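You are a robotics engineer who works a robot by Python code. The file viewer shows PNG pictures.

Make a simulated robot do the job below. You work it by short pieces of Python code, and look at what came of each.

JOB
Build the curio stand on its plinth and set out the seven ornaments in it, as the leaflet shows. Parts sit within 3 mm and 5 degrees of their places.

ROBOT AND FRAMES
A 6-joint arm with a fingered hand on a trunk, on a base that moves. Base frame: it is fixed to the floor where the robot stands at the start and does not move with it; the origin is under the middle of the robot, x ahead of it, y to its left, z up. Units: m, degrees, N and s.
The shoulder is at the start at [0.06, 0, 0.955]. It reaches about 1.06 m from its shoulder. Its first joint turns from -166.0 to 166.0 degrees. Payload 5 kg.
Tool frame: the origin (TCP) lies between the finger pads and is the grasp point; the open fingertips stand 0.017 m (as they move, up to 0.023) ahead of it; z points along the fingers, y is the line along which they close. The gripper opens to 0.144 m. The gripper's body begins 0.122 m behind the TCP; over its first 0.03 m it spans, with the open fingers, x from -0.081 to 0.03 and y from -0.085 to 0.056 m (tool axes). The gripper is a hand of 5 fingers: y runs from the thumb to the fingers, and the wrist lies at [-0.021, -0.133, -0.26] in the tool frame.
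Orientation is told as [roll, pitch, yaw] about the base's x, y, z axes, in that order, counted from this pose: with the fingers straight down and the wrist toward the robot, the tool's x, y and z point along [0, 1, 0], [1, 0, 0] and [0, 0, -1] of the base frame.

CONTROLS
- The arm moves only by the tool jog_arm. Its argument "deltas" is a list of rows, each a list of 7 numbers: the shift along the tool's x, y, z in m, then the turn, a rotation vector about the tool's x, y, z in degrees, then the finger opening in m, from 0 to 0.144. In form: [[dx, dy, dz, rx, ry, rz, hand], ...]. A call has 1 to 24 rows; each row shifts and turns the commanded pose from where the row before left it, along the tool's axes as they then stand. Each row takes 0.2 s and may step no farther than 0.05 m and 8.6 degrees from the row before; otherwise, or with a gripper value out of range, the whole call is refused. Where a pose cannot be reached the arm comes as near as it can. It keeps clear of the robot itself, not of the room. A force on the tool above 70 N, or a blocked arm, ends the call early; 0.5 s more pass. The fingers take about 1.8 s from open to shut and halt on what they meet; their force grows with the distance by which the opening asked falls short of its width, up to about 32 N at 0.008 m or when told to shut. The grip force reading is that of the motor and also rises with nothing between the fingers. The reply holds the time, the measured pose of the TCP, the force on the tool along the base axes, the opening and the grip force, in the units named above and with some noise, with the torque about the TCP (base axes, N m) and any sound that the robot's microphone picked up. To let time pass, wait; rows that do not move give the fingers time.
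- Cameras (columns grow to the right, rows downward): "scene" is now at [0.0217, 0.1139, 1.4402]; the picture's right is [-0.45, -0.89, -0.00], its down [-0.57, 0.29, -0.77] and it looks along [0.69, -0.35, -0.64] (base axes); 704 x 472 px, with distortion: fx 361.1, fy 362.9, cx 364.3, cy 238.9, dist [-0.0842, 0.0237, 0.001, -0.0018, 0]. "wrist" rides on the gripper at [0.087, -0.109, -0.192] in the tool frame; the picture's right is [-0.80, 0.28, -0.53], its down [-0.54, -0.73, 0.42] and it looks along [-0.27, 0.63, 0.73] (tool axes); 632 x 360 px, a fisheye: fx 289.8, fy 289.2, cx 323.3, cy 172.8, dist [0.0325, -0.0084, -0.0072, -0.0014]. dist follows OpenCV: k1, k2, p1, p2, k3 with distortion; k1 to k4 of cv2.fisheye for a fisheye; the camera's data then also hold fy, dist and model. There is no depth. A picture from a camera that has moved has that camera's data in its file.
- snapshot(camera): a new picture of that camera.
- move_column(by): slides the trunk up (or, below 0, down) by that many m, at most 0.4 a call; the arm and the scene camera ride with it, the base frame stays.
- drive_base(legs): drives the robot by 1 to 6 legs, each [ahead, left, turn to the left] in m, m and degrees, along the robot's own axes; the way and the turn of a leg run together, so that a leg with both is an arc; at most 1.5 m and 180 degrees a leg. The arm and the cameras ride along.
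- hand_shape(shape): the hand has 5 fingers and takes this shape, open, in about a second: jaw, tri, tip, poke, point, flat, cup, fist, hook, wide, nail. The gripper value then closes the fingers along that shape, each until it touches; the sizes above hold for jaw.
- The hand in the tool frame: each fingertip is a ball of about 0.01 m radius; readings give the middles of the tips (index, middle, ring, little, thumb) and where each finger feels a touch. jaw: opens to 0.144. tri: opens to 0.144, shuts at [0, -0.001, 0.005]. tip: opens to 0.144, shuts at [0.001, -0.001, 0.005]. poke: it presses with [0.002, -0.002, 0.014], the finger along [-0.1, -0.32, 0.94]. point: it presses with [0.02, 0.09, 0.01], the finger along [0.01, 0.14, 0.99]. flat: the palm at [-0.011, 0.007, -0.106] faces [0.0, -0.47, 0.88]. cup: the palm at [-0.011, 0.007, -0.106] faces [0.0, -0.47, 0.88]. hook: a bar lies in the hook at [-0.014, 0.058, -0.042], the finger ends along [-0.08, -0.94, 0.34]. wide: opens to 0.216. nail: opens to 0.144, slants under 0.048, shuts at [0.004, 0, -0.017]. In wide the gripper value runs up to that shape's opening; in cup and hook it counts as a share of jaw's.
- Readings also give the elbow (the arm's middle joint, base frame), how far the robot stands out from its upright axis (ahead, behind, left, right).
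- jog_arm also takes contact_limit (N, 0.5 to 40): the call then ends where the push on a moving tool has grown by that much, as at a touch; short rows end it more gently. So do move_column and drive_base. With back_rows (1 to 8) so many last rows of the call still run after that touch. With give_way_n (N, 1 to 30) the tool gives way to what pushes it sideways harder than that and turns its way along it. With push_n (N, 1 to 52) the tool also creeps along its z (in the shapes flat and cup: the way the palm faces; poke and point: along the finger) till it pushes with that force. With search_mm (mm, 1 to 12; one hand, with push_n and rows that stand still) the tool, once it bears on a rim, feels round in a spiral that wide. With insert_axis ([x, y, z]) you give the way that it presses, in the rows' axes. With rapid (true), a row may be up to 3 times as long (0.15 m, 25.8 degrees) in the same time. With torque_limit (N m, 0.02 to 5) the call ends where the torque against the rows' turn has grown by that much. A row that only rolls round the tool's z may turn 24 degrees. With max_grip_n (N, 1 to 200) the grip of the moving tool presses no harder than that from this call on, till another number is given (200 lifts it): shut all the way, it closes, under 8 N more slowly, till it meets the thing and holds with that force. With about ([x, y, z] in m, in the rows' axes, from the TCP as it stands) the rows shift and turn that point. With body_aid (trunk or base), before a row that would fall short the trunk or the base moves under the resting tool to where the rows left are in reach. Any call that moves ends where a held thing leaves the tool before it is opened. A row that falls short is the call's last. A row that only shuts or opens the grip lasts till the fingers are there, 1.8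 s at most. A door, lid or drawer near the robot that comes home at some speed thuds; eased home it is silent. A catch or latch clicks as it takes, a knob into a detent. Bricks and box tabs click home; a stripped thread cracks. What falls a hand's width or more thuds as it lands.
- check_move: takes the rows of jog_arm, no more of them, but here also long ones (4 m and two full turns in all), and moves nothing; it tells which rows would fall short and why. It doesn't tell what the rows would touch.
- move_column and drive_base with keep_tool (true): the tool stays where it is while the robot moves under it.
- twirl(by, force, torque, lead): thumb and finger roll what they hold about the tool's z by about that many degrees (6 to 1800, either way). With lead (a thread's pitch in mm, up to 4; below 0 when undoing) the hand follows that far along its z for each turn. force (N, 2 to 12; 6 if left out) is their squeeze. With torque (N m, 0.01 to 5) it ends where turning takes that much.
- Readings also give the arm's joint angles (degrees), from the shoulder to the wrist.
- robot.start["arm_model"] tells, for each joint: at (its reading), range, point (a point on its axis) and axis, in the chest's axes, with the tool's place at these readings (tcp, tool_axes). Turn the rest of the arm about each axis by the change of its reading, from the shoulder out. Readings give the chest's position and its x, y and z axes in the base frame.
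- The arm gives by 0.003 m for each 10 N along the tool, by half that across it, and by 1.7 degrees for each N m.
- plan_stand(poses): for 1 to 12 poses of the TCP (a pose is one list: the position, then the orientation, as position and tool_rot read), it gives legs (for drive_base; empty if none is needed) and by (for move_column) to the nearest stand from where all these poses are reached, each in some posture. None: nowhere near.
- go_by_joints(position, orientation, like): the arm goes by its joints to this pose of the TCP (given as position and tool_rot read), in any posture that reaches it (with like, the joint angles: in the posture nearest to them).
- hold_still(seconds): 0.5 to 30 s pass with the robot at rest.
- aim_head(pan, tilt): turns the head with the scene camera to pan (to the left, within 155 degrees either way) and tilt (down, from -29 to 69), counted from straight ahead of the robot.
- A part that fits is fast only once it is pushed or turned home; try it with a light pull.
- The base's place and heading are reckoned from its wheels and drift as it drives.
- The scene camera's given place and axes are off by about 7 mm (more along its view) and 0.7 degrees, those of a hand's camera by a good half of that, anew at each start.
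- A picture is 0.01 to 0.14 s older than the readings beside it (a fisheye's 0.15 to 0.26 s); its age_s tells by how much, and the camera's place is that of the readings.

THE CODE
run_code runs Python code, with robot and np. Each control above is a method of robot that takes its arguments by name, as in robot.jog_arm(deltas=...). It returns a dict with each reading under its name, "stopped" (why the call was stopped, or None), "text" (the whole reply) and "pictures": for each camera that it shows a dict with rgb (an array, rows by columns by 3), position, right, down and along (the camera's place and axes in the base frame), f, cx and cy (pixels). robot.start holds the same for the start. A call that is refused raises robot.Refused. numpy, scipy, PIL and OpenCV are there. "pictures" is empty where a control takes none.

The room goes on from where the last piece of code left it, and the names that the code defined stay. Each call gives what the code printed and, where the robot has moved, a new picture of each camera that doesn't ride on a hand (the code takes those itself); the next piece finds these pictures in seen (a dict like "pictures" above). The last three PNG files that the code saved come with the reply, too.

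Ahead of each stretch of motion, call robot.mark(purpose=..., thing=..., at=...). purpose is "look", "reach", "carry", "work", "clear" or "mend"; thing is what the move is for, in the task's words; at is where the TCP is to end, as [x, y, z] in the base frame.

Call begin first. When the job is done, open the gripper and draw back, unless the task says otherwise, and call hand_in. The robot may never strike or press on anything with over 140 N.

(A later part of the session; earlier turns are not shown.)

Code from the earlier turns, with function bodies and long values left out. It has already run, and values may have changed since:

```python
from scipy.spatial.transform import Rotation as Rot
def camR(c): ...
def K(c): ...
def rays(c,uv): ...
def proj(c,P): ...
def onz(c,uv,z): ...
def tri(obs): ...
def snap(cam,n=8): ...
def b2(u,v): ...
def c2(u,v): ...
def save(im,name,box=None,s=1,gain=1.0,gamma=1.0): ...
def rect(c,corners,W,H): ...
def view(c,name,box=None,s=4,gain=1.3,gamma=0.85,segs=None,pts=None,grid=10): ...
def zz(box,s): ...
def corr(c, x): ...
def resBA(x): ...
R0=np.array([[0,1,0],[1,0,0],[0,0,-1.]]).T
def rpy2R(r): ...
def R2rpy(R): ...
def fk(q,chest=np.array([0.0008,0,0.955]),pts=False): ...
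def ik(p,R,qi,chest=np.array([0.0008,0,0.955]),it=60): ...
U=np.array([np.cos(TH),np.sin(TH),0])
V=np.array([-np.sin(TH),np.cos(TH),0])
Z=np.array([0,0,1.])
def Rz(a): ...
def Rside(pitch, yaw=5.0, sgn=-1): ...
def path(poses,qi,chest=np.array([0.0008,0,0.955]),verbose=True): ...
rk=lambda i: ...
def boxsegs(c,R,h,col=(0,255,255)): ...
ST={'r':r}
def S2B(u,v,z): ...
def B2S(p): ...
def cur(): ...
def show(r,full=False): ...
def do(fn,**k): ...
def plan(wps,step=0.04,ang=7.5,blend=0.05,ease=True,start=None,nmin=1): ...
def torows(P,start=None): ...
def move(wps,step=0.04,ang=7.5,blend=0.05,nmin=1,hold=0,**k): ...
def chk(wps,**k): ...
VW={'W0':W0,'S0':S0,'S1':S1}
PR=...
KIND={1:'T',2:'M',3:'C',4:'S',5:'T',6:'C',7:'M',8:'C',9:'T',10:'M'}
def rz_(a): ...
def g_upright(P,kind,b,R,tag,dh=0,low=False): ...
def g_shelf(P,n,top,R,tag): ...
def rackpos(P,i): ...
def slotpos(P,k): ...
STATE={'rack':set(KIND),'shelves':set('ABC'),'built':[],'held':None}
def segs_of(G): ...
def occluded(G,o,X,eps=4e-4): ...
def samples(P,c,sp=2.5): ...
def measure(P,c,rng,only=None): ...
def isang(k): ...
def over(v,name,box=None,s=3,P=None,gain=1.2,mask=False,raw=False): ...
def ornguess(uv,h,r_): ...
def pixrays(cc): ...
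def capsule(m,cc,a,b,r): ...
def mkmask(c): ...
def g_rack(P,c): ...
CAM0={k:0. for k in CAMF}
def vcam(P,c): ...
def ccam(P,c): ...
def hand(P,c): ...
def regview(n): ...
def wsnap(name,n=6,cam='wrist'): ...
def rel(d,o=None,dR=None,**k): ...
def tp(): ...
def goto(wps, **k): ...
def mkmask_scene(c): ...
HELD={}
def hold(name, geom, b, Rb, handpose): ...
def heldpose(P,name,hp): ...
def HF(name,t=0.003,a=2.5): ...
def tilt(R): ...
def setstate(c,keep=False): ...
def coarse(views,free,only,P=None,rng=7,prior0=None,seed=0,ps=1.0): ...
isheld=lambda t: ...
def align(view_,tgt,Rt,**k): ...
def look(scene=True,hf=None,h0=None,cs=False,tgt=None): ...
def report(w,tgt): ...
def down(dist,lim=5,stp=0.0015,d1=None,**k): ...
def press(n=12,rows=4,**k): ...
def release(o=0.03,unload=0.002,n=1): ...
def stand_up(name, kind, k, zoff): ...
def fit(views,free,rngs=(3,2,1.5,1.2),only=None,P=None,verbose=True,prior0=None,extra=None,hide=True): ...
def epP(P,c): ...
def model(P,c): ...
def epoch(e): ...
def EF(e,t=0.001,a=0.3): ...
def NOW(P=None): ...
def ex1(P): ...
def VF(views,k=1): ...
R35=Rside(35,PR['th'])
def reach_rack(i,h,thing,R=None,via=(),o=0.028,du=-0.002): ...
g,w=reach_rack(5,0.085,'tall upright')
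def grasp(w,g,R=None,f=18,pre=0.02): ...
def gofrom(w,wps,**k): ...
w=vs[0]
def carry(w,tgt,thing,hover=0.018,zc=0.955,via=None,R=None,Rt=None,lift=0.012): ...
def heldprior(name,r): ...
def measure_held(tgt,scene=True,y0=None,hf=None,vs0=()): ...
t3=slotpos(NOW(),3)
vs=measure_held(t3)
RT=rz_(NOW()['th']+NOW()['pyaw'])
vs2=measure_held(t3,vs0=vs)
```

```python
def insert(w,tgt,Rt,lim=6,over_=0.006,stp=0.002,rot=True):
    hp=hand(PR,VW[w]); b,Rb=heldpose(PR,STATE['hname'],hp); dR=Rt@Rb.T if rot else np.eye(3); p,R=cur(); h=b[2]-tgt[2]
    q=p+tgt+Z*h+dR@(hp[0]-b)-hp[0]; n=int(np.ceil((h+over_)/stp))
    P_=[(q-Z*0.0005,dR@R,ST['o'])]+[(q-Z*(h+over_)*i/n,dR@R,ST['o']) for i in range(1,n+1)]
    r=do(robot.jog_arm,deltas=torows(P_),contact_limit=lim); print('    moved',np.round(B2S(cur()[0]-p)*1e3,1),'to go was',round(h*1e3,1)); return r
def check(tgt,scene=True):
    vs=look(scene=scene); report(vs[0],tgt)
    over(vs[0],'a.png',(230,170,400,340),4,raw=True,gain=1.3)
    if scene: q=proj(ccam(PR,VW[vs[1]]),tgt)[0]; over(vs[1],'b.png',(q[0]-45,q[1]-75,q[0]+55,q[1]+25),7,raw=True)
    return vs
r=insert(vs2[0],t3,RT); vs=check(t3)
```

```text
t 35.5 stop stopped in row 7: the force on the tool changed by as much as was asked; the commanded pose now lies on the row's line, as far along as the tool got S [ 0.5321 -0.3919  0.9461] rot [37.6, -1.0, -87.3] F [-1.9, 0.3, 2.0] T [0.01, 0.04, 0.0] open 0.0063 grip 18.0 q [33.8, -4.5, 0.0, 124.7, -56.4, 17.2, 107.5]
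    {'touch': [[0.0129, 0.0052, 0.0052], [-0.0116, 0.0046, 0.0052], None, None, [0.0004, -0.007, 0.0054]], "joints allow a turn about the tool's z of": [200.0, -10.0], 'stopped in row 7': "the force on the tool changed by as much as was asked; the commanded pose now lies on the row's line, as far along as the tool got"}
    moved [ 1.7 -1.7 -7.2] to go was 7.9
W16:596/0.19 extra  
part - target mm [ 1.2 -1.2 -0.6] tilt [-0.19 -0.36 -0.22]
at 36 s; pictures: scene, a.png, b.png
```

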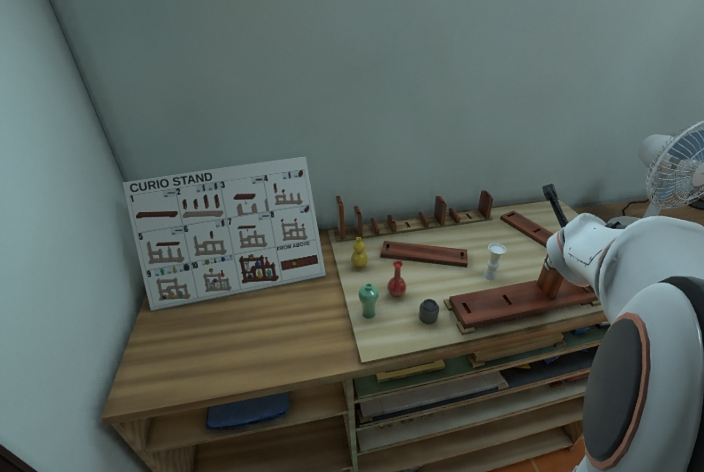

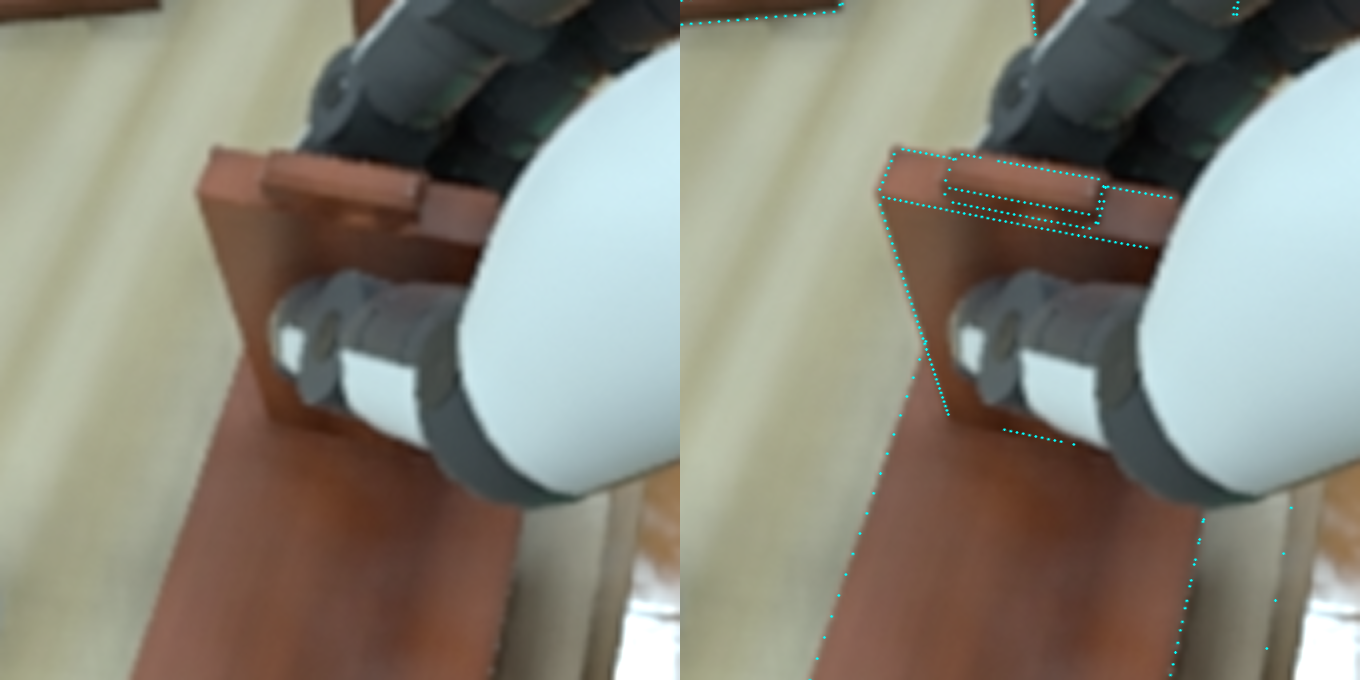

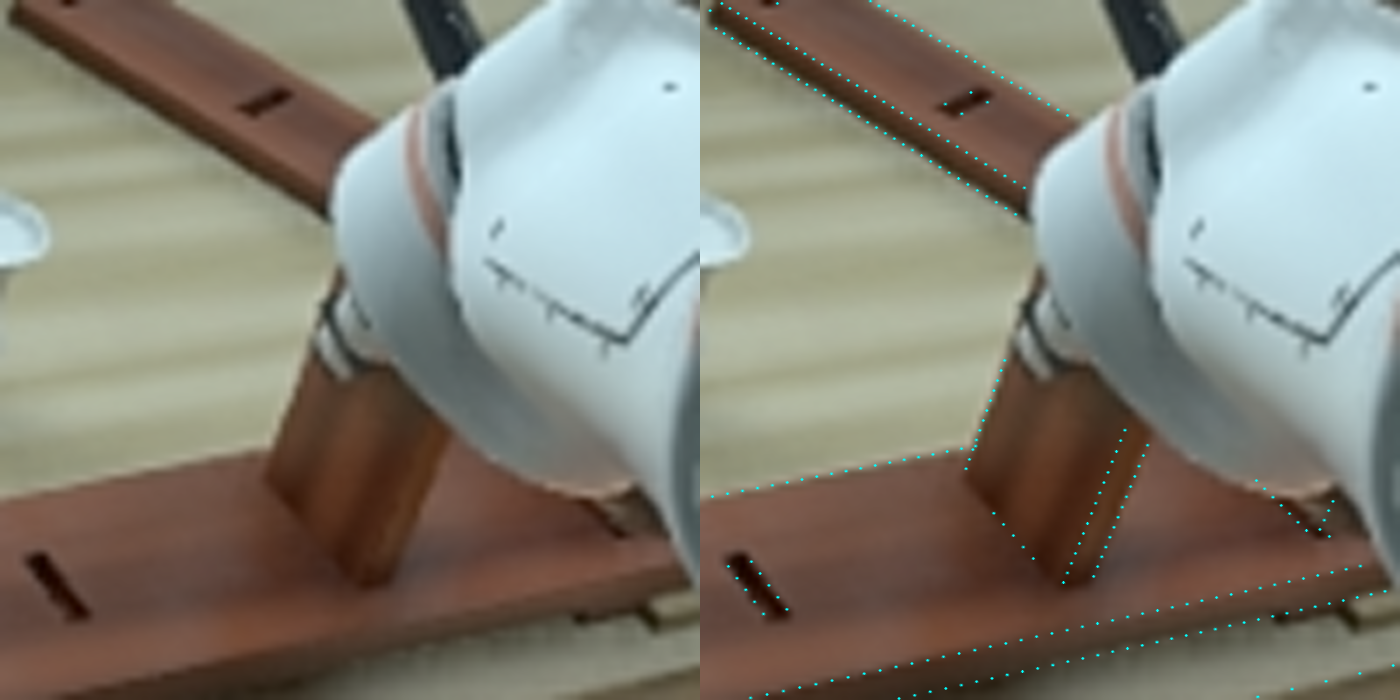

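```python
pt,Rt=hand(PR,VW[vs[0]])
robot.mark(purpose='clear',thing='tall upright',at=list(pt+Z*0.08))
r=release(0.03,unload=0)
stand_up('U3','T',3,lambda P:0.)
def reach_rack(i,h,thing,R=None,via=(),o=0.028,du=-0.002,dv=-0.0015,w=None):
    R=R35 if R is None else R; g=rackpos(PR,i)+U*du+V*dv+Z*h
    robot.mark(purpose='reach',thing=thing,at=list(g)); wps=list(via)+[(g-U*0.035+Z*0.075,R,o),(g,R,o)]
    r=gofrom(w,wps,blend=0.04) if w else goto(wps,blend=0.04)
    vs=look(scene=False); p,Rh=hand(PR,VW[vs[0]]); print('hand - aim',np.round(B2S(p-g)*1e3,1),np.round(B2S(np.degrees(Rot.from_matrix(Rh@R.T).as_rotvec())),2),'touch',r.get('touch'))
    over(vs[0],'a.png',(220,150,400,360),4,raw=True,gain=1.6); return g,vs[0]
g,w=reach_rack(10,0.048,'medium upright',via=[(pt+Z*0.10,None,None)])
def tool_on_x(c,uv,x):
    cc=ccam(PR,c); p,R=hand(PR,c); o=R.T@(cc['position']-p); d=rays(cc,uv)@R; return o+d*((x-o[0])/d[:,0])[:,None]
print(tool_on_x(VW['W3'],[(320,181),(342.5,159)],0.021))
```

```text
t 37.2 stop None S [ 0.5304 -0.391   0.9468] rot [37.8, -1.0, -87.3] F [0.1, 0.5, 0.3] T [-0.01, -0.02, -0.02] open 0.0289 grip 0.1 q [33.8, -4.5, 0.0, 124.7, -56.9, 17.1, 108.1]
    {'mean force': [-0.41, 0.09, 0.74], "joints allow a turn about the tool's z of": [200.0, -10.0]}
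t 40.5 stop None S [ 0.8963 -0.4269  0.8988] rot [34.9, 0.1, -85.0] F [0.6, -0.2, 0.4] T [0.0, 0.03, 0.01] open 0.0284 grip 0.1 q [18.3, 56.0, 0.0, 42.0, -46.5, 48.8, 83.2]
    {"joints allow a turn about the tool's z of": [10.0, -30.0]}
    err mm [ 1.4 -3.1  1.7] deg [ 0.08  0.16 -0.18]
W17:206/0.26 extra  
hand - aim [-0.  -1.2  1.1] [ 0.18  0.31 -0.06] touch None
[[ 0.021   0.0403 -0.0074]
 [ 0.021   0.0478 -0.0369]]
at 40 s; pictures: scene, a.png
```

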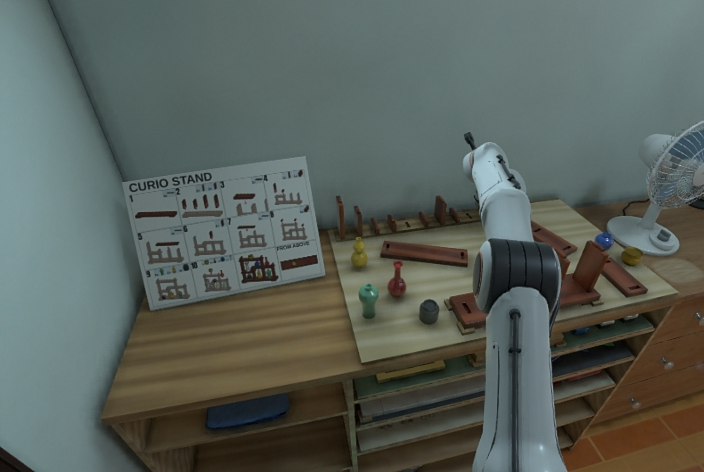

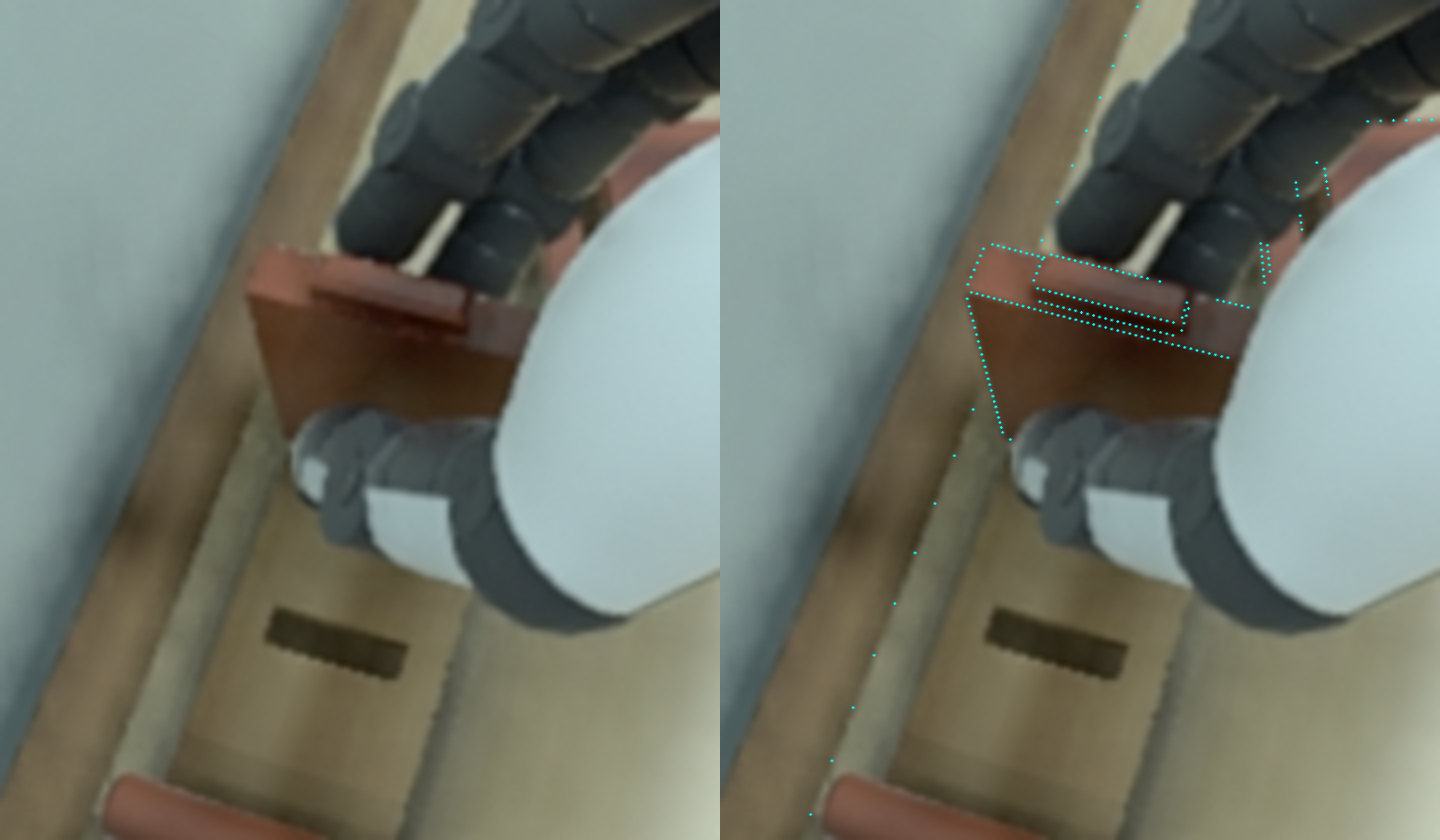

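```python
def g_rack2(P,c):
    Rr=rz_(P['th']+P['ryaw'])
    return [('rect',rackpos(P,i),Rr,np.array([P['SL'],P['SW'],0])/2,'rs%d'%i,True) for i in KIND if i not in c['state']['rack'] and i!=c['state'].get('justtaken')]
STATE['built'].append(g_rack2)
def take(i,w,g,f=18):
    r=grasp(w,g,None,f); STATE['rack'].discard(i); STATE['justtaken']=i
    w=look(scene=False)[0]; n='h%d'%i; kind=KIND[i]
    hold(n,lambda P,b,R:g_upright(P,kind,b,R,'held',low=True),rackpos(PR,i),rz_(PR['th']),hand(PR,VW[w])); STATE['justtaken']=None
    print('in hand',HELD[n][1].T@HELD[n][0]); return w,r
w,r=take(10,w,g)
t2=slotpos(NOW(),2)
assert r['gripper_force']>10 and 0.003<r['opening']<0.012
r=carry(w,t2,'medium upright',zc=0.965,hover=0.016)
vs=measure_held(t2)
```

```text
t 42.9 stop None S [ 0.8961 -0.4245  0.8963] rot [35.1, 0.0, -85.1] F [1.3, -0.8, -1.4] T [-0.04, -0.04, -0.05] open 0.0075 grip 18.1 q [18.1, 55.5, 0.0, 43.2, -47.0, 48.2, 84.4]
    {'mean force': [-0.04, -0.14, -0.03], 'touch': [[0.0122, 0.004, 0.0057], [-0.0126, 0.005, 0.0048], None, None, [0.0001, -0.007, 0.0042]], "joints allow a turn about the tool's z of": [10.0, -30.0]}
   tips [[0.0115, 0.0115, 0.0054], [-0.013, 0.0134, 0.0052], [-0.0352, -0.0085, -0.0893], [-0.0526, -0.0088, -0.0975], [-0.0007, -0.0149, 0.0033]]
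W18:156/0.18 extra  
in hand [ 0.0014  0.0018 -0.0466]
t 47.5 stop None S [ 0.5278 -0.2926  0.9285] rot [35.1, 0.1, -85.0] F [0.8, -0.6, -0.5] T [0.0, 0.04, 0.01] open 0.0079 grip 18.1 q [22.1, -11.7, 0.0, 132.9, -64.4, 26.2, 115.8]
    {'touch': [[0.0111, 0.0054, 0.005], [-0.0117, 0.0055, 0.0055], None, None, [0.0, -0.0066, 0.004]], "joints allow a turn about the tool's z of": [190.0, -10.0]}
W19:833/0.26 extra  
coarse n 140 score 123.2 (was 100.6) h10x 0.4, h10y -0.7, h10z 0.1, h10u_a 0.42, h10v_a 0.85, h10z_a 1.38
coarse n 143 score 129.0 (was 127.2) h10x 0.4, h10y -0.6, h10z 0.1, h10u_a 0.63, h10v_a 1.12, h10z_a 0.98
W19:919/0.26 S19:523/0.17 extra  h10x 0.4±0.2, h10y -0.7±0.3, h10z -0.2±0.6, h10u_a 0.84±0.30, h10v_a 1.04±0.40, h10z_a 1.52±0.45
y0 -0.0010585891953535224
part - target mm [-3.8 -1.7 16.8] tilt [0.91 0.98 1.5 ]
at 48 s; pictures: scene, a.png, b.png
```

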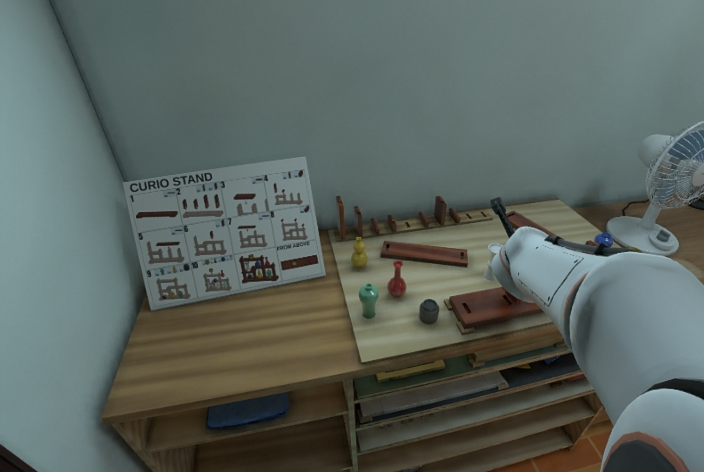

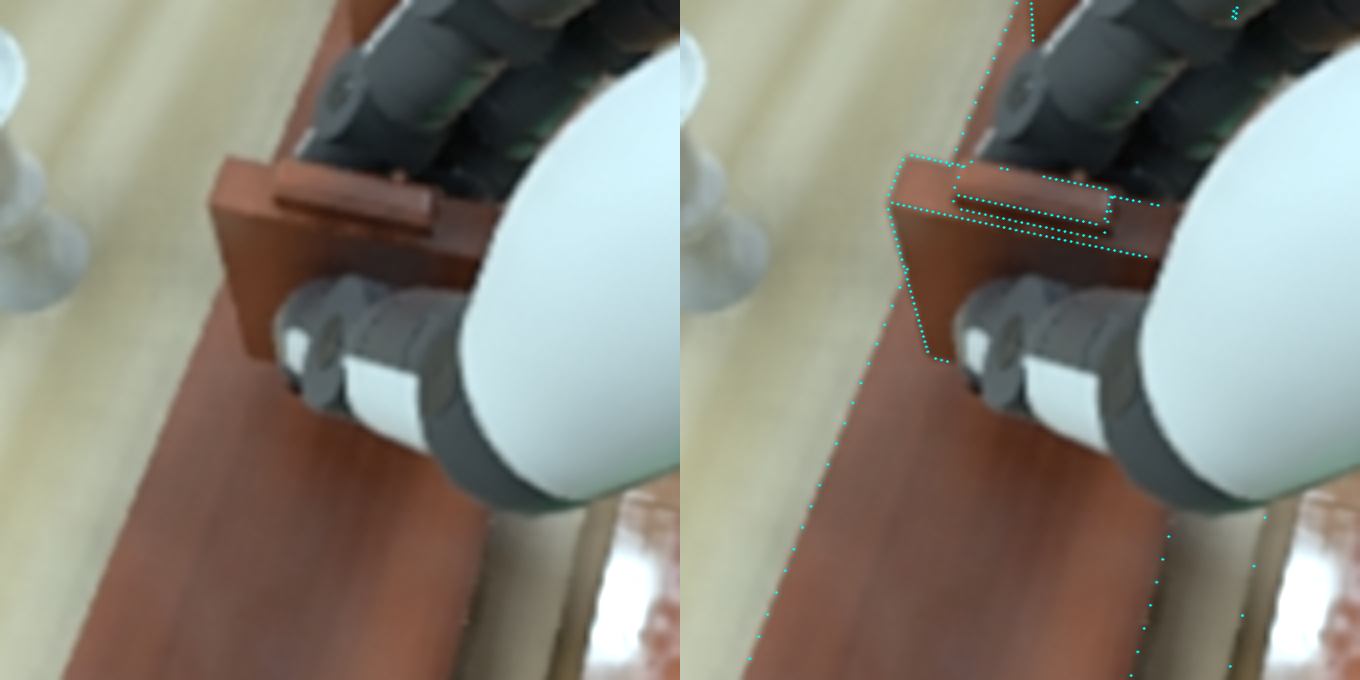

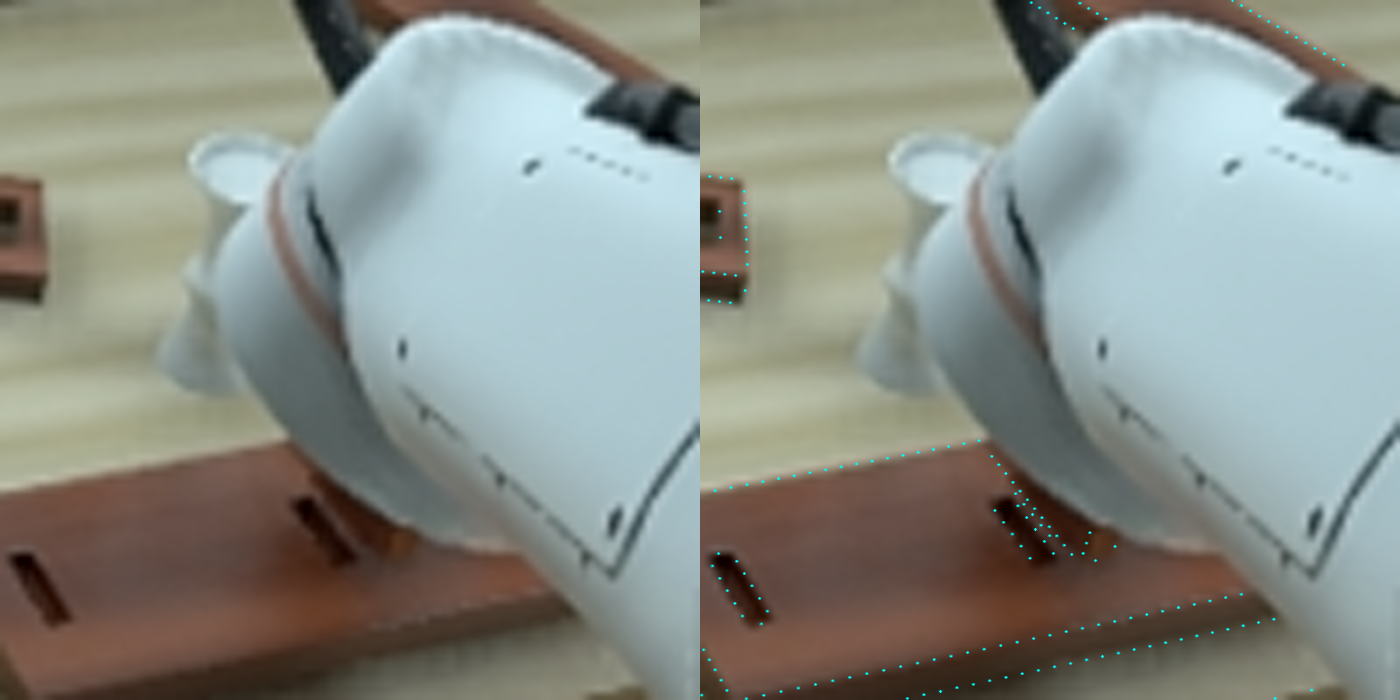

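```python
def place(vs,tgt,scene=True,h=0.009,Rt=None):
    Rt=RT if Rt is None else Rt
    r=align(vs[0],tgt+Z*h,Rt,step=0.008); v2=measure_held(tgt,scene=scene,vs0=vs)
    b,Rb=heldpose(PR,STATE['hname'],hand(PR,VW[v2[0]]))
    if np.linalg.norm((b-tgt)[:2])>0.004 or (b-tgt)[2]<0.0055: print('NOT INSERTED'); return v2
    r=insert(v2[0],tgt,Rt,rot=False); return check(tgt,scene)
vs=place(vs,t2)
```

```text
t 48.5 stop None S [ 0.5322 -0.288   0.9204] rot [36.1, -0.7, -86.4] F [0.1, 0.8, -0.7] T [0.0, 0.0, -0.04] open 0.0079 grip 17.6 q [20.2, -10.7, 0.0, 134.1, -73.4, 27.5, 126.5]
    {'touch': [[0.0127, 0.0057, 0.0047], [-0.0113, 0.0052, 0.0047], None, None, [0.0001, -0.0071, 0.0043]], "joints allow a turn about the tool's z of": [200.0, -10.0]}
    err mm [ 1.4  2.2 -0.3] deg [ 0.09 -0.    0.11]
W20:811/0.25 extra  
W19:918/0.26 S19:523/0.17 W20:898/0.25 S20:526/0.16 extra  h10x 0.4±0.2, h10y -0.8±0.3, h10z -0.4±0.5, h10u_a 0.87±0.25, h10v_a 0.95±0.29, h10z_a 1.80±0.33
y0 -0.000808589195353522
part - target mm [1.7 0.3 8.6] tilt [0.19 0.14 0.61]
t 50.9 stop stopped in row 9: the force on the tool changed by as much as was asked; the commanded pose now lies on the row's line, as far along as the tool got S [ 0.5304 -0.289   0.9095] rot [36.0, -0.8, -86.4] F [-0.1, -0.6, 1.4] T [-0.03, 0.02, 0.0] open 0.0081 grip 17.9 q [20.3, -9.9, 0.0, 134.9, -76.7, 26.7, 130.5]
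    {'touch': [[0.0119, 0.0051, 0.0052], [-0.0118, 0.005, 0.0047], None, None, [0.0004, -0.0073, 0.0037]], "joints allow a turn about the tool's z of": [200.0, -10.0], 'stopped in row 9': "the force on the tool changed by as much as was asked; the commanded pose now lies on the row's line, as far along as the tool got"}
    moved [ -1.8  -1.  -10.9] to go was 8.6
W21:813/0.25 extra  
part - target mm [ 1.2  0.6 -1.3] tilt [ 0.11 -0.1   0.48]
at 51 s; pictures: scene, a.png, b.png
```

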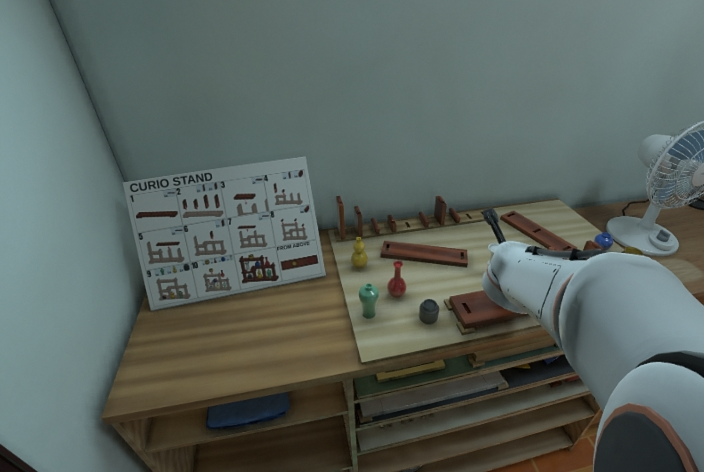

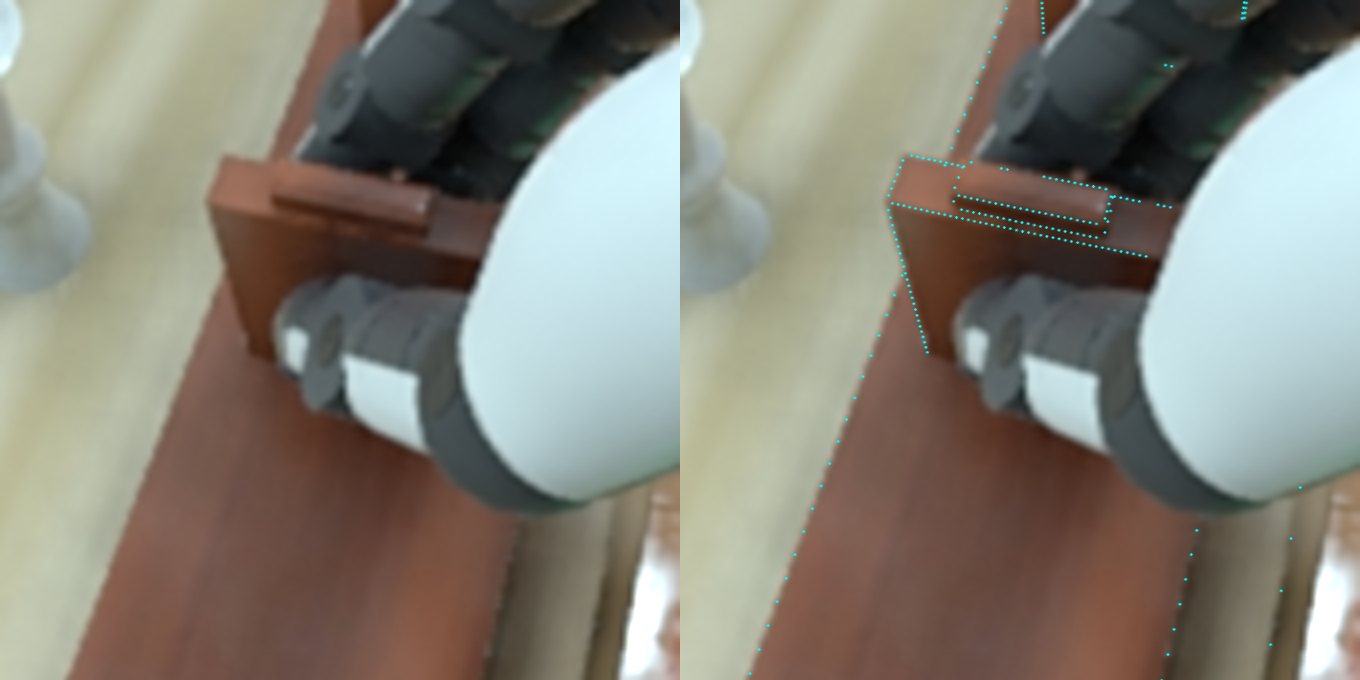

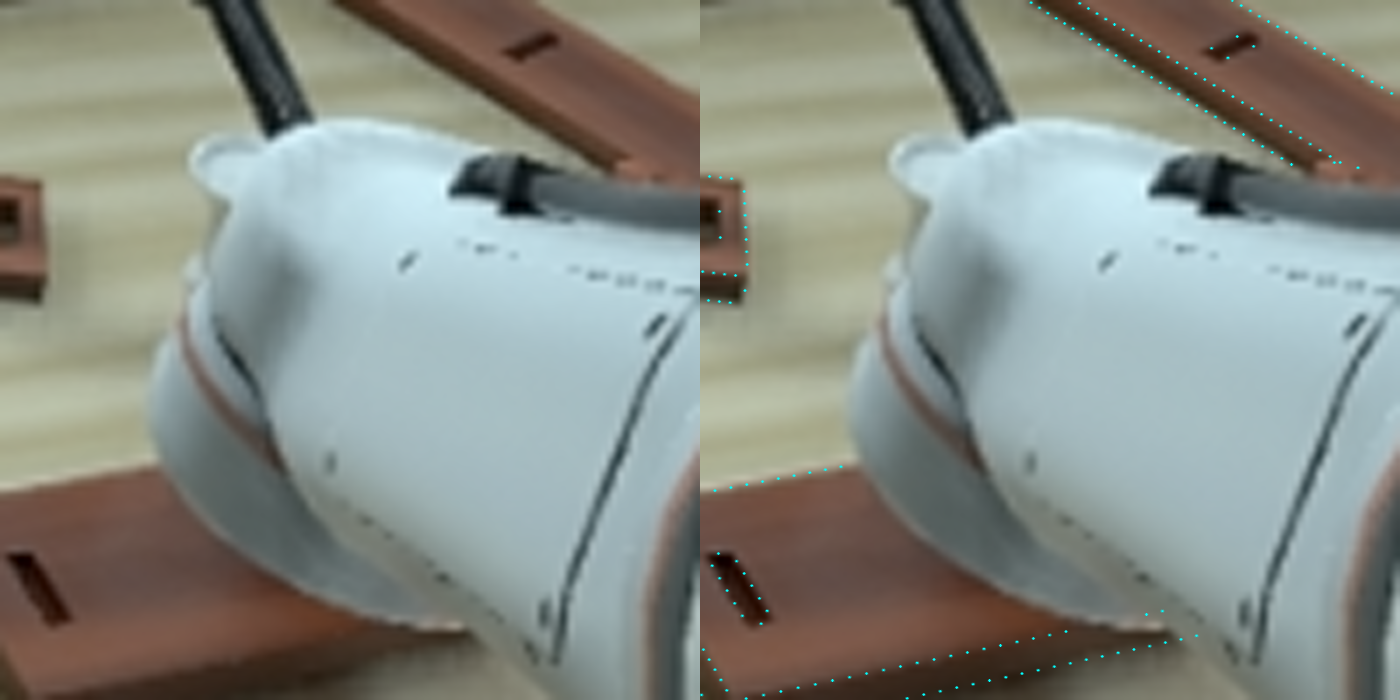

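```python
def letgo(w,thing,up=0.11,o=0.03):
    pt,Rt=hand(PR,VW[w]); robot.mark(purpose='clear',thing=thing,at=list(pt+Z*up)); release(o,unload=0); return pt
pt=letgo(vs[0],'medium upright'); stand_up('U2','M',2,lambda P:0.)
g,w=reach_rack(7,0.048,'medium upright',via=[(pt+Z*0.11,None,None)])
```

```text
t 52.6 stop None S [ 0.5314 -0.2882  0.9096] rot [36.1, -0.7, -86.2] F [-0.2, -0.1, 0.2] T [-0.01, 0.0, 0.0] open 0.0316 grip 0.0 q [20.2, -10.0, 0.0, 135.0, -76.6, 26.7, 130.5]
    {'mean force': [0.22, -0.18, 0.54], "joints allow a turn about the tool's z of": [200.0, -10.0]}
t 56.5 stop None S [ 0.8936 -0.2782  0.8977] rot [35.0, -0.2, -85.1] F [-0.3, -0.2, 0.2] T [-0.01, -0.06, -0.02] open 0.0295 grip 0.0 q [6.7, 44.4, 0.0, 62.3, -60.4, 49.8, 104.4]
    {"joints allow a turn about the tool's z of": [30.0, -40.0]}
    err mm [-1.1 -3.5  0.1] deg [-0.17  0.08 -0.38]
W22:480/0.24 extra  
hand - aim [-0.5 -2.4  0.5] [-0.26  0.13 -0.25] touch None
at 57 s; pictures: scene, a.png
```

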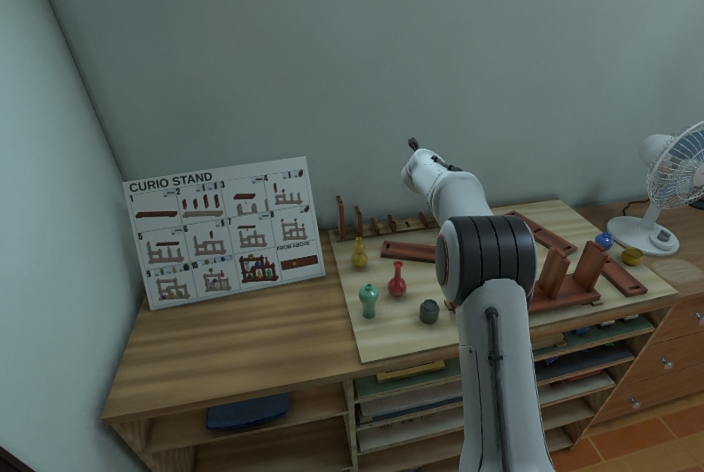

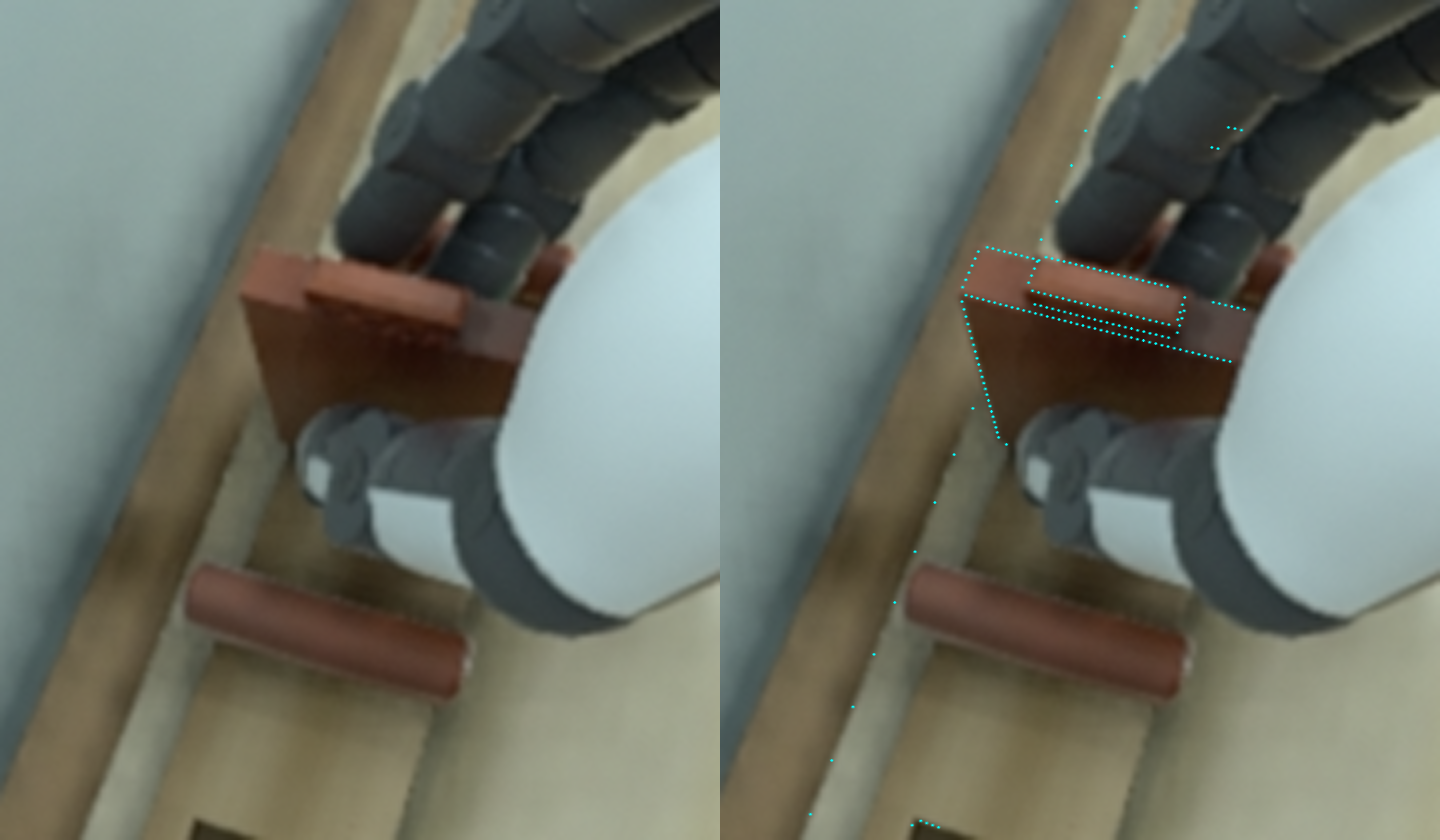

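```python
w,r=take(7,w,g)
t1=slotpos(NOW(),1)
assert r['gripper_force']>10 and 0.003<r['opening']<0.012
r=carry(w,t1+U*0.002,'medium upright',zc=0.935,hover=0.016)
vs=measure_held(t1)
```

```text
t 58.6 stop None S [ 0.8951 -0.2743  0.8967] rot [35.0, -0.2, -85.1] F [0.4, 0.0, -0.4] T [0.04, 0.0, 0.0] open 0.0087 grip 17.8 q [6.4, 44.6, 0.0, 62.0, -60.6, 50.1, 104.5]
    {'mean force': [0.63, 0.04, -0.14], 'touch': [[0.0118, 0.005, 0.0041], [-0.0125, 0.0051, 0.0048], None, None, [0.0005, -0.007, 0.004]], "joints allow a turn about the tool's z of": [30.0, -40.0]}
   tips [[0.0114, 0.0133, 0.0053], [-0.0127, 0.0139, 0.0048], [-0.0345, -0.0086, -0.0869], [-0.0508, -0.0098, -0.0951], [-0.0006, -0.015, 0.0048]]
W23:418/0.24 extra  
in hand [ 0.0022  0.0015 -0.0483]
t 62.9 stop None S [ 0.528  -0.191   0.9281] rot [35.0, 0.1, -84.6] F [0.5, -0.5, -0.8] T [0.03, 0.01, -0.01] open 0.0087 grip 17.5 q [5.1, -17.2, 0.0, 137.7, -71.5, 41.3, 125.1]
    {'touch': [[0.0122, 0.0048, 0.005], [-0.0129, 0.0044, 0.0043], None, None, [0.0003, -0.0069, 0.0037]], "joints allow a turn about the tool's z of": [190.0, -20.0]}
W24:902/0.29 extra  
coarse n 127 score 113.4 (was 89.5) h7x -0.1, h7y -0.5, h7z 0.2, h7u_a 0.60, h7v_a 1.50, h7z_a 0.44
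coarse n 122 score 109.7 (was 108.7) h7x 0.1, h7y -0.6, h7z 0.1, h7u_a 0.65, h7v_a 1.44, h7z_a 0.27
W24:983/0.27 S24:541/0.15 extra  h7x -0.0±0.2, h7y -0.7±0.4, h7z -0.1±0.6, h7u_a 0.69±0.42, h7v_a 1.78±0.44, h7z_a 0.48±0.46
y0 -0.00012039571376702848
part - target mm [-3.4 -0.6 15.8] tilt [1.1  1.76 0.91]
at 63 s; pictures: scene, a.png, b.png
```

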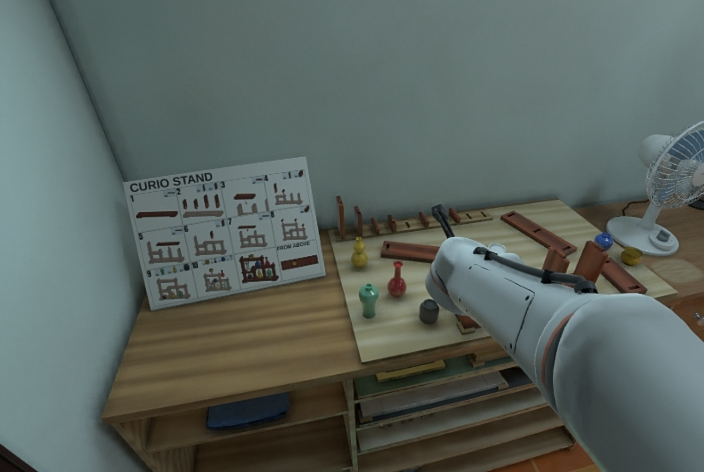

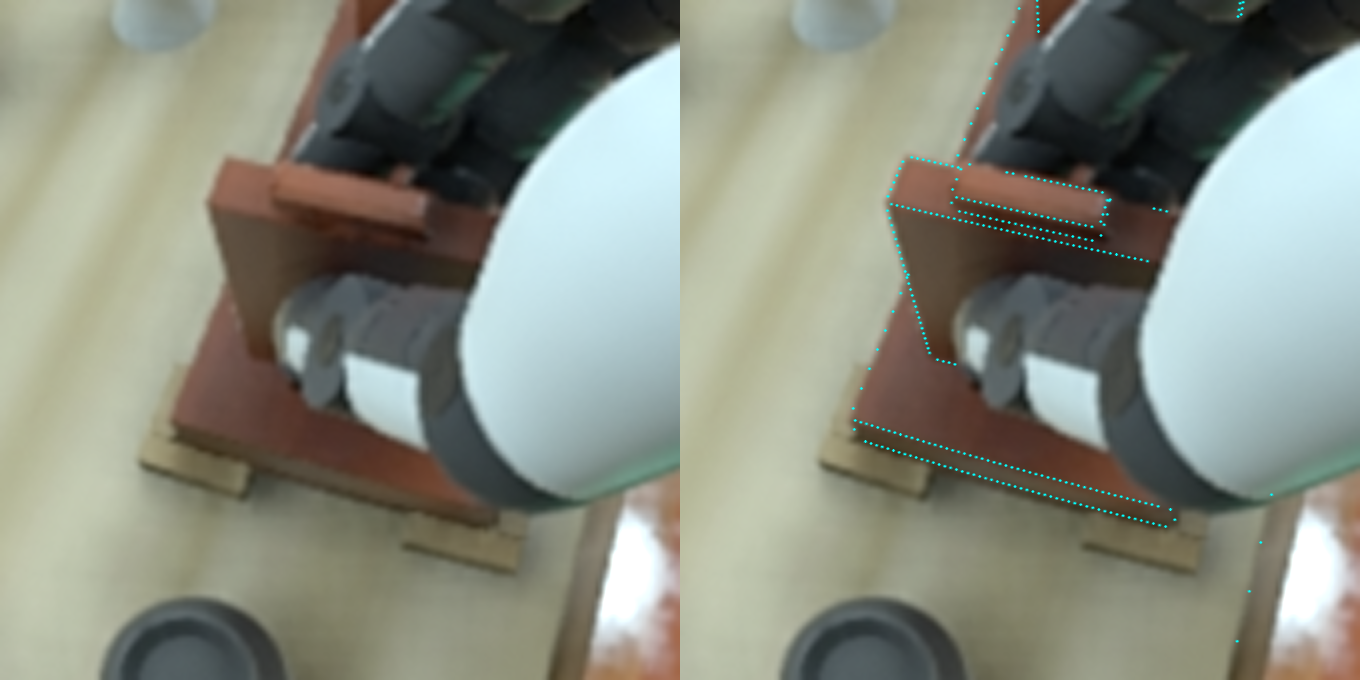

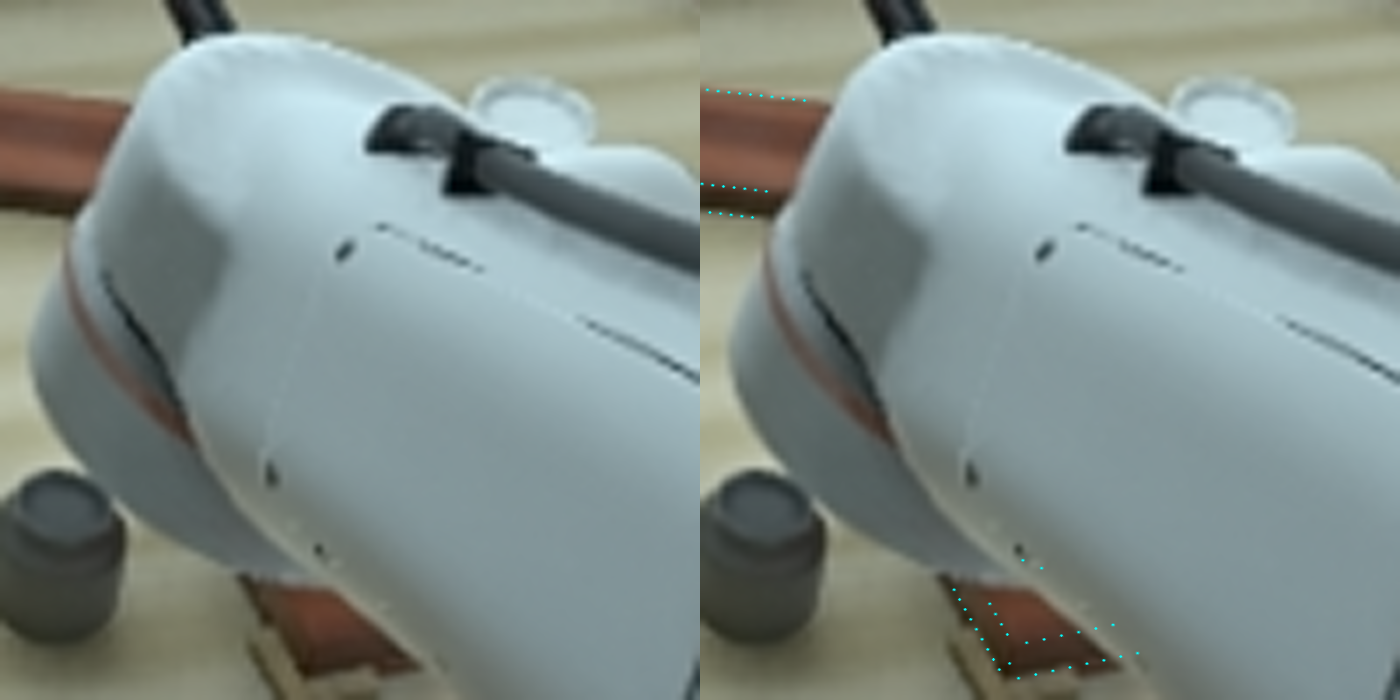

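```python
vs=place(vs[:1],t1,scene=False)
```

```text
t 63.6 stop None S [ 0.5303 -0.1899  0.9209] rot [36.9, -1.1, -85.7] F [0.6, -0.2, -0.2] T [-0.02, -0.01, 0.01] open 0.0086 grip 17.9 q [3.6, -16.5, 0.0, 139.4, -78.5, 41.7, 133.9]
    {'touch': [[0.012, 0.0051, 0.0052], [-0.0136, 0.0061, 0.0049], None, None, [0.0006, -0.0073, 0.0035]], "joints allow a turn about the tool's z of": [190.0, -20.0]}
    err mm [ 0.5 -0.4 -0.4] deg [-0.11 -0.13 -0.18]
W25:897/0.29 extra  
W24:980/0.26 W25:977/0.28 extra  h7x 0.1±0.2, h7y -0.8±0.3, h7z -0.4±0.6, h7u_a 0.70±0.32, h7v_a 1.69±0.34, h7z_a 0.69±0.37
y0 -0.00042039571376702883
part - target mm [ 1.1 -0.1  8.7] tilt [-0.01 -0.03  0.57]
t 65.9 stop stopped in row 9: the force on the tool changed by as much as was asked; the commanded pose now lies on the row's line, as far along as the tool got S [ 0.5304 -0.1891  0.9129] rot [36.8, -1.1, -85.6] F [-0.1, 0.3, 2.1] T [-0.02, 0.02, 0.0] open 0.0086 grip 18.1 q [3.7, -15.6, 0.0, 140.2, -80.3, 40.9, 136.6]
    {'touch': [[0.012, 0.0044, 0.0053], [-0.0135, 0.0047, 0.0045], None, None, [0.0006, -0.0067, 0.0041]], "joints allow a turn about the tool's z of": [190.0, -20.0], 'stopped in row 9': "the force on the tool changed by as much as was asked; the commanded pose now lies on the row's line, as far along as the tool got"}
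    moved [ 0.2  0.9 -8. ] to go was 8.7
W26:924/0.28 extra  
part - target mm [ 1.  -0.5 -1.3] tilt [-0.19 -0.17  0.29]
at 66 s; pictures: scene, a.png
```

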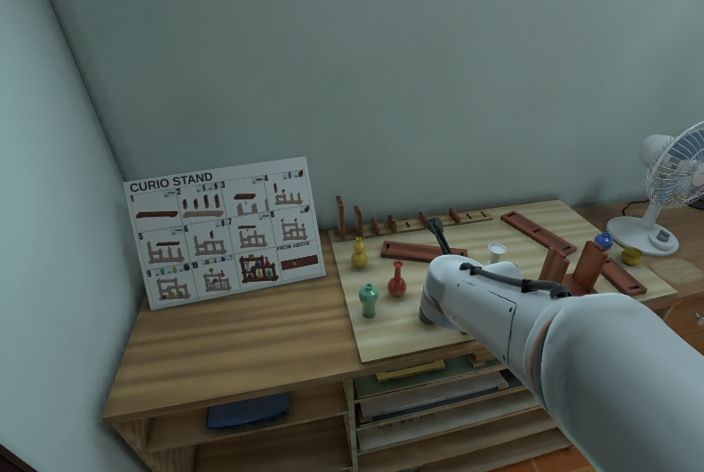

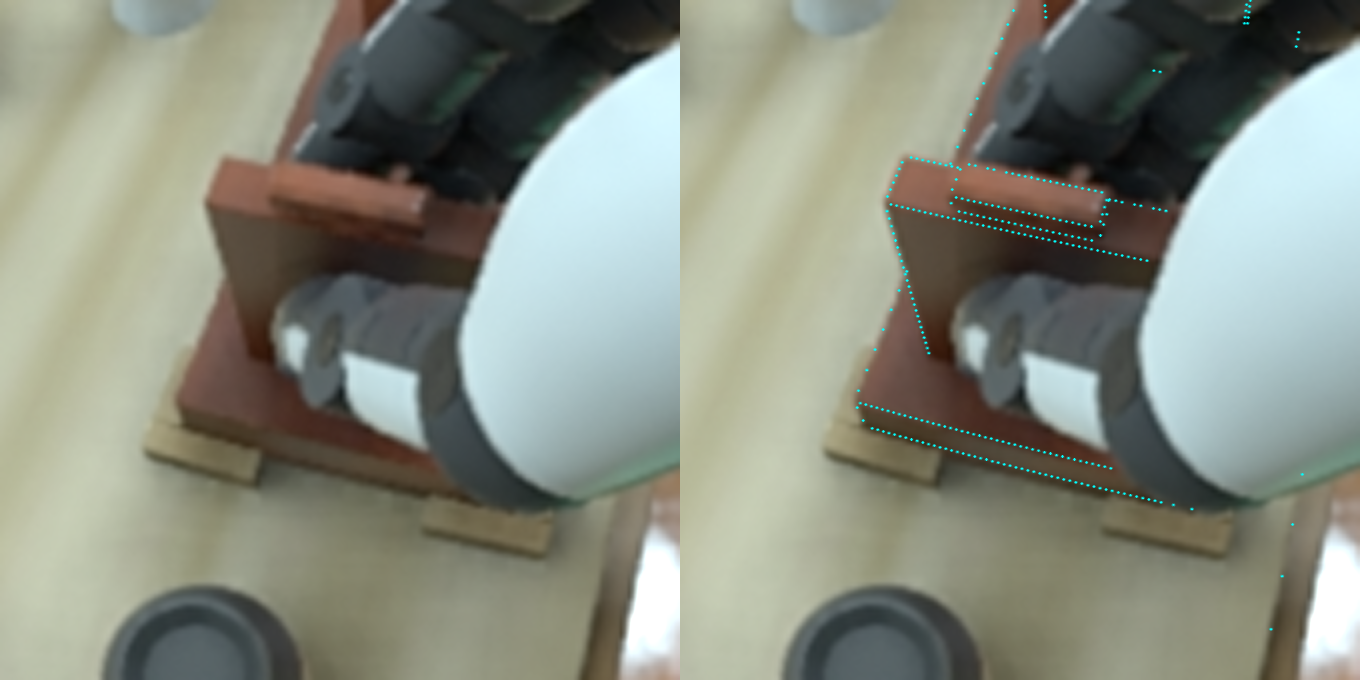

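```python
print({n:np.round(B2S(v[0]),3) for n,v in STATE['orn'].items()})
def Rtop(yaw,lean=0.,pitch=0.):
    # yaw: heading of tool y; lean: turn about tool x that brings the wrist toward the thumb side (thumb lower); pitch: about tool y
    return Rz(yaw)@R0@Rot.from_euler('x',-lean,degrees=True).as_matrix()@Rot.from_euler('y',pitch,degrees=True).as_matrix()
R_=Rtop(0,10); print(R_@np.array([0,-.04,0]),R_[:,2])
cC=S2B(PR['Cu'],PR['Cv'],PR['sz']); RgC=Rtop(5+PR['Cyaw'],1.4)
tC=slotpos(NOW(),1.5)+Z*(PR['hM']+0.014)
_=path([('up',cur()[0]+Z*.13,cur()[1]),('over',cC+Z*.18,RgC),('grasp',cC,RgC),('over',cC+Z*.18,RgC),('over2',tC+Z*.09,Rtop(5,1.4)),('place',tC,Rtop(5,1.4))],ST['r']['joint angles'])
```

```text
{'green': array([0.587, 0.019, 0.84 ]), 'red': array([ 0.632, -0.06 ,  0.84 ]), 'gourd': array([0.758, 0.004, 0.84 ]), 'black': array([ 0.544, -0.107,  0.84 ]), 'gu': array([ 0.638, -0.31 ,  0.84 ]), 'blue': array([ 0.665, -0.679,  0.84 ]), 'gold': array([ 0.596, -0.713,  0.84 ])}
[-0.0394  0.     -0.0069] [ 0.1736  0.     -0.9848]
up [  4. -24.   0. 127. -63.  54. 105.] err 0.0000 end 0.0000 step 9 elbow [-0.05  0.01  1.29]
over [ 40.  43.   0.  37. -53.  86.  23.] err 0.0000 end 0.0000 step 18 elbow [ 0.27 -0.18  1.19]
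grasp [ 40.  42.   0.  65. -51.  58.  47.] err 0.0000 end 0.0000 step 9 elbow [ 0.26 -0.17  1.19]
over [ 40.  43.   0.  37. -53.  86.  23.] err 0.0000 end 0.0000 step 9 elbow [ 0.27 -0.18  1.19]
over2 [ 32.  -5.   0. 103.  11.  63. -65.] err 0.0000 end 0.0000 step 16 elbow [ 0.07 -0.    1.31]
place [ 32.  -3.   0. 113.  21.  50. -70.] err 0.0000 end 0.0000 step 4 elbow [ 0.08 -0.01  1.31]
at 66 s; pictures: none, as the robot has not moved
```

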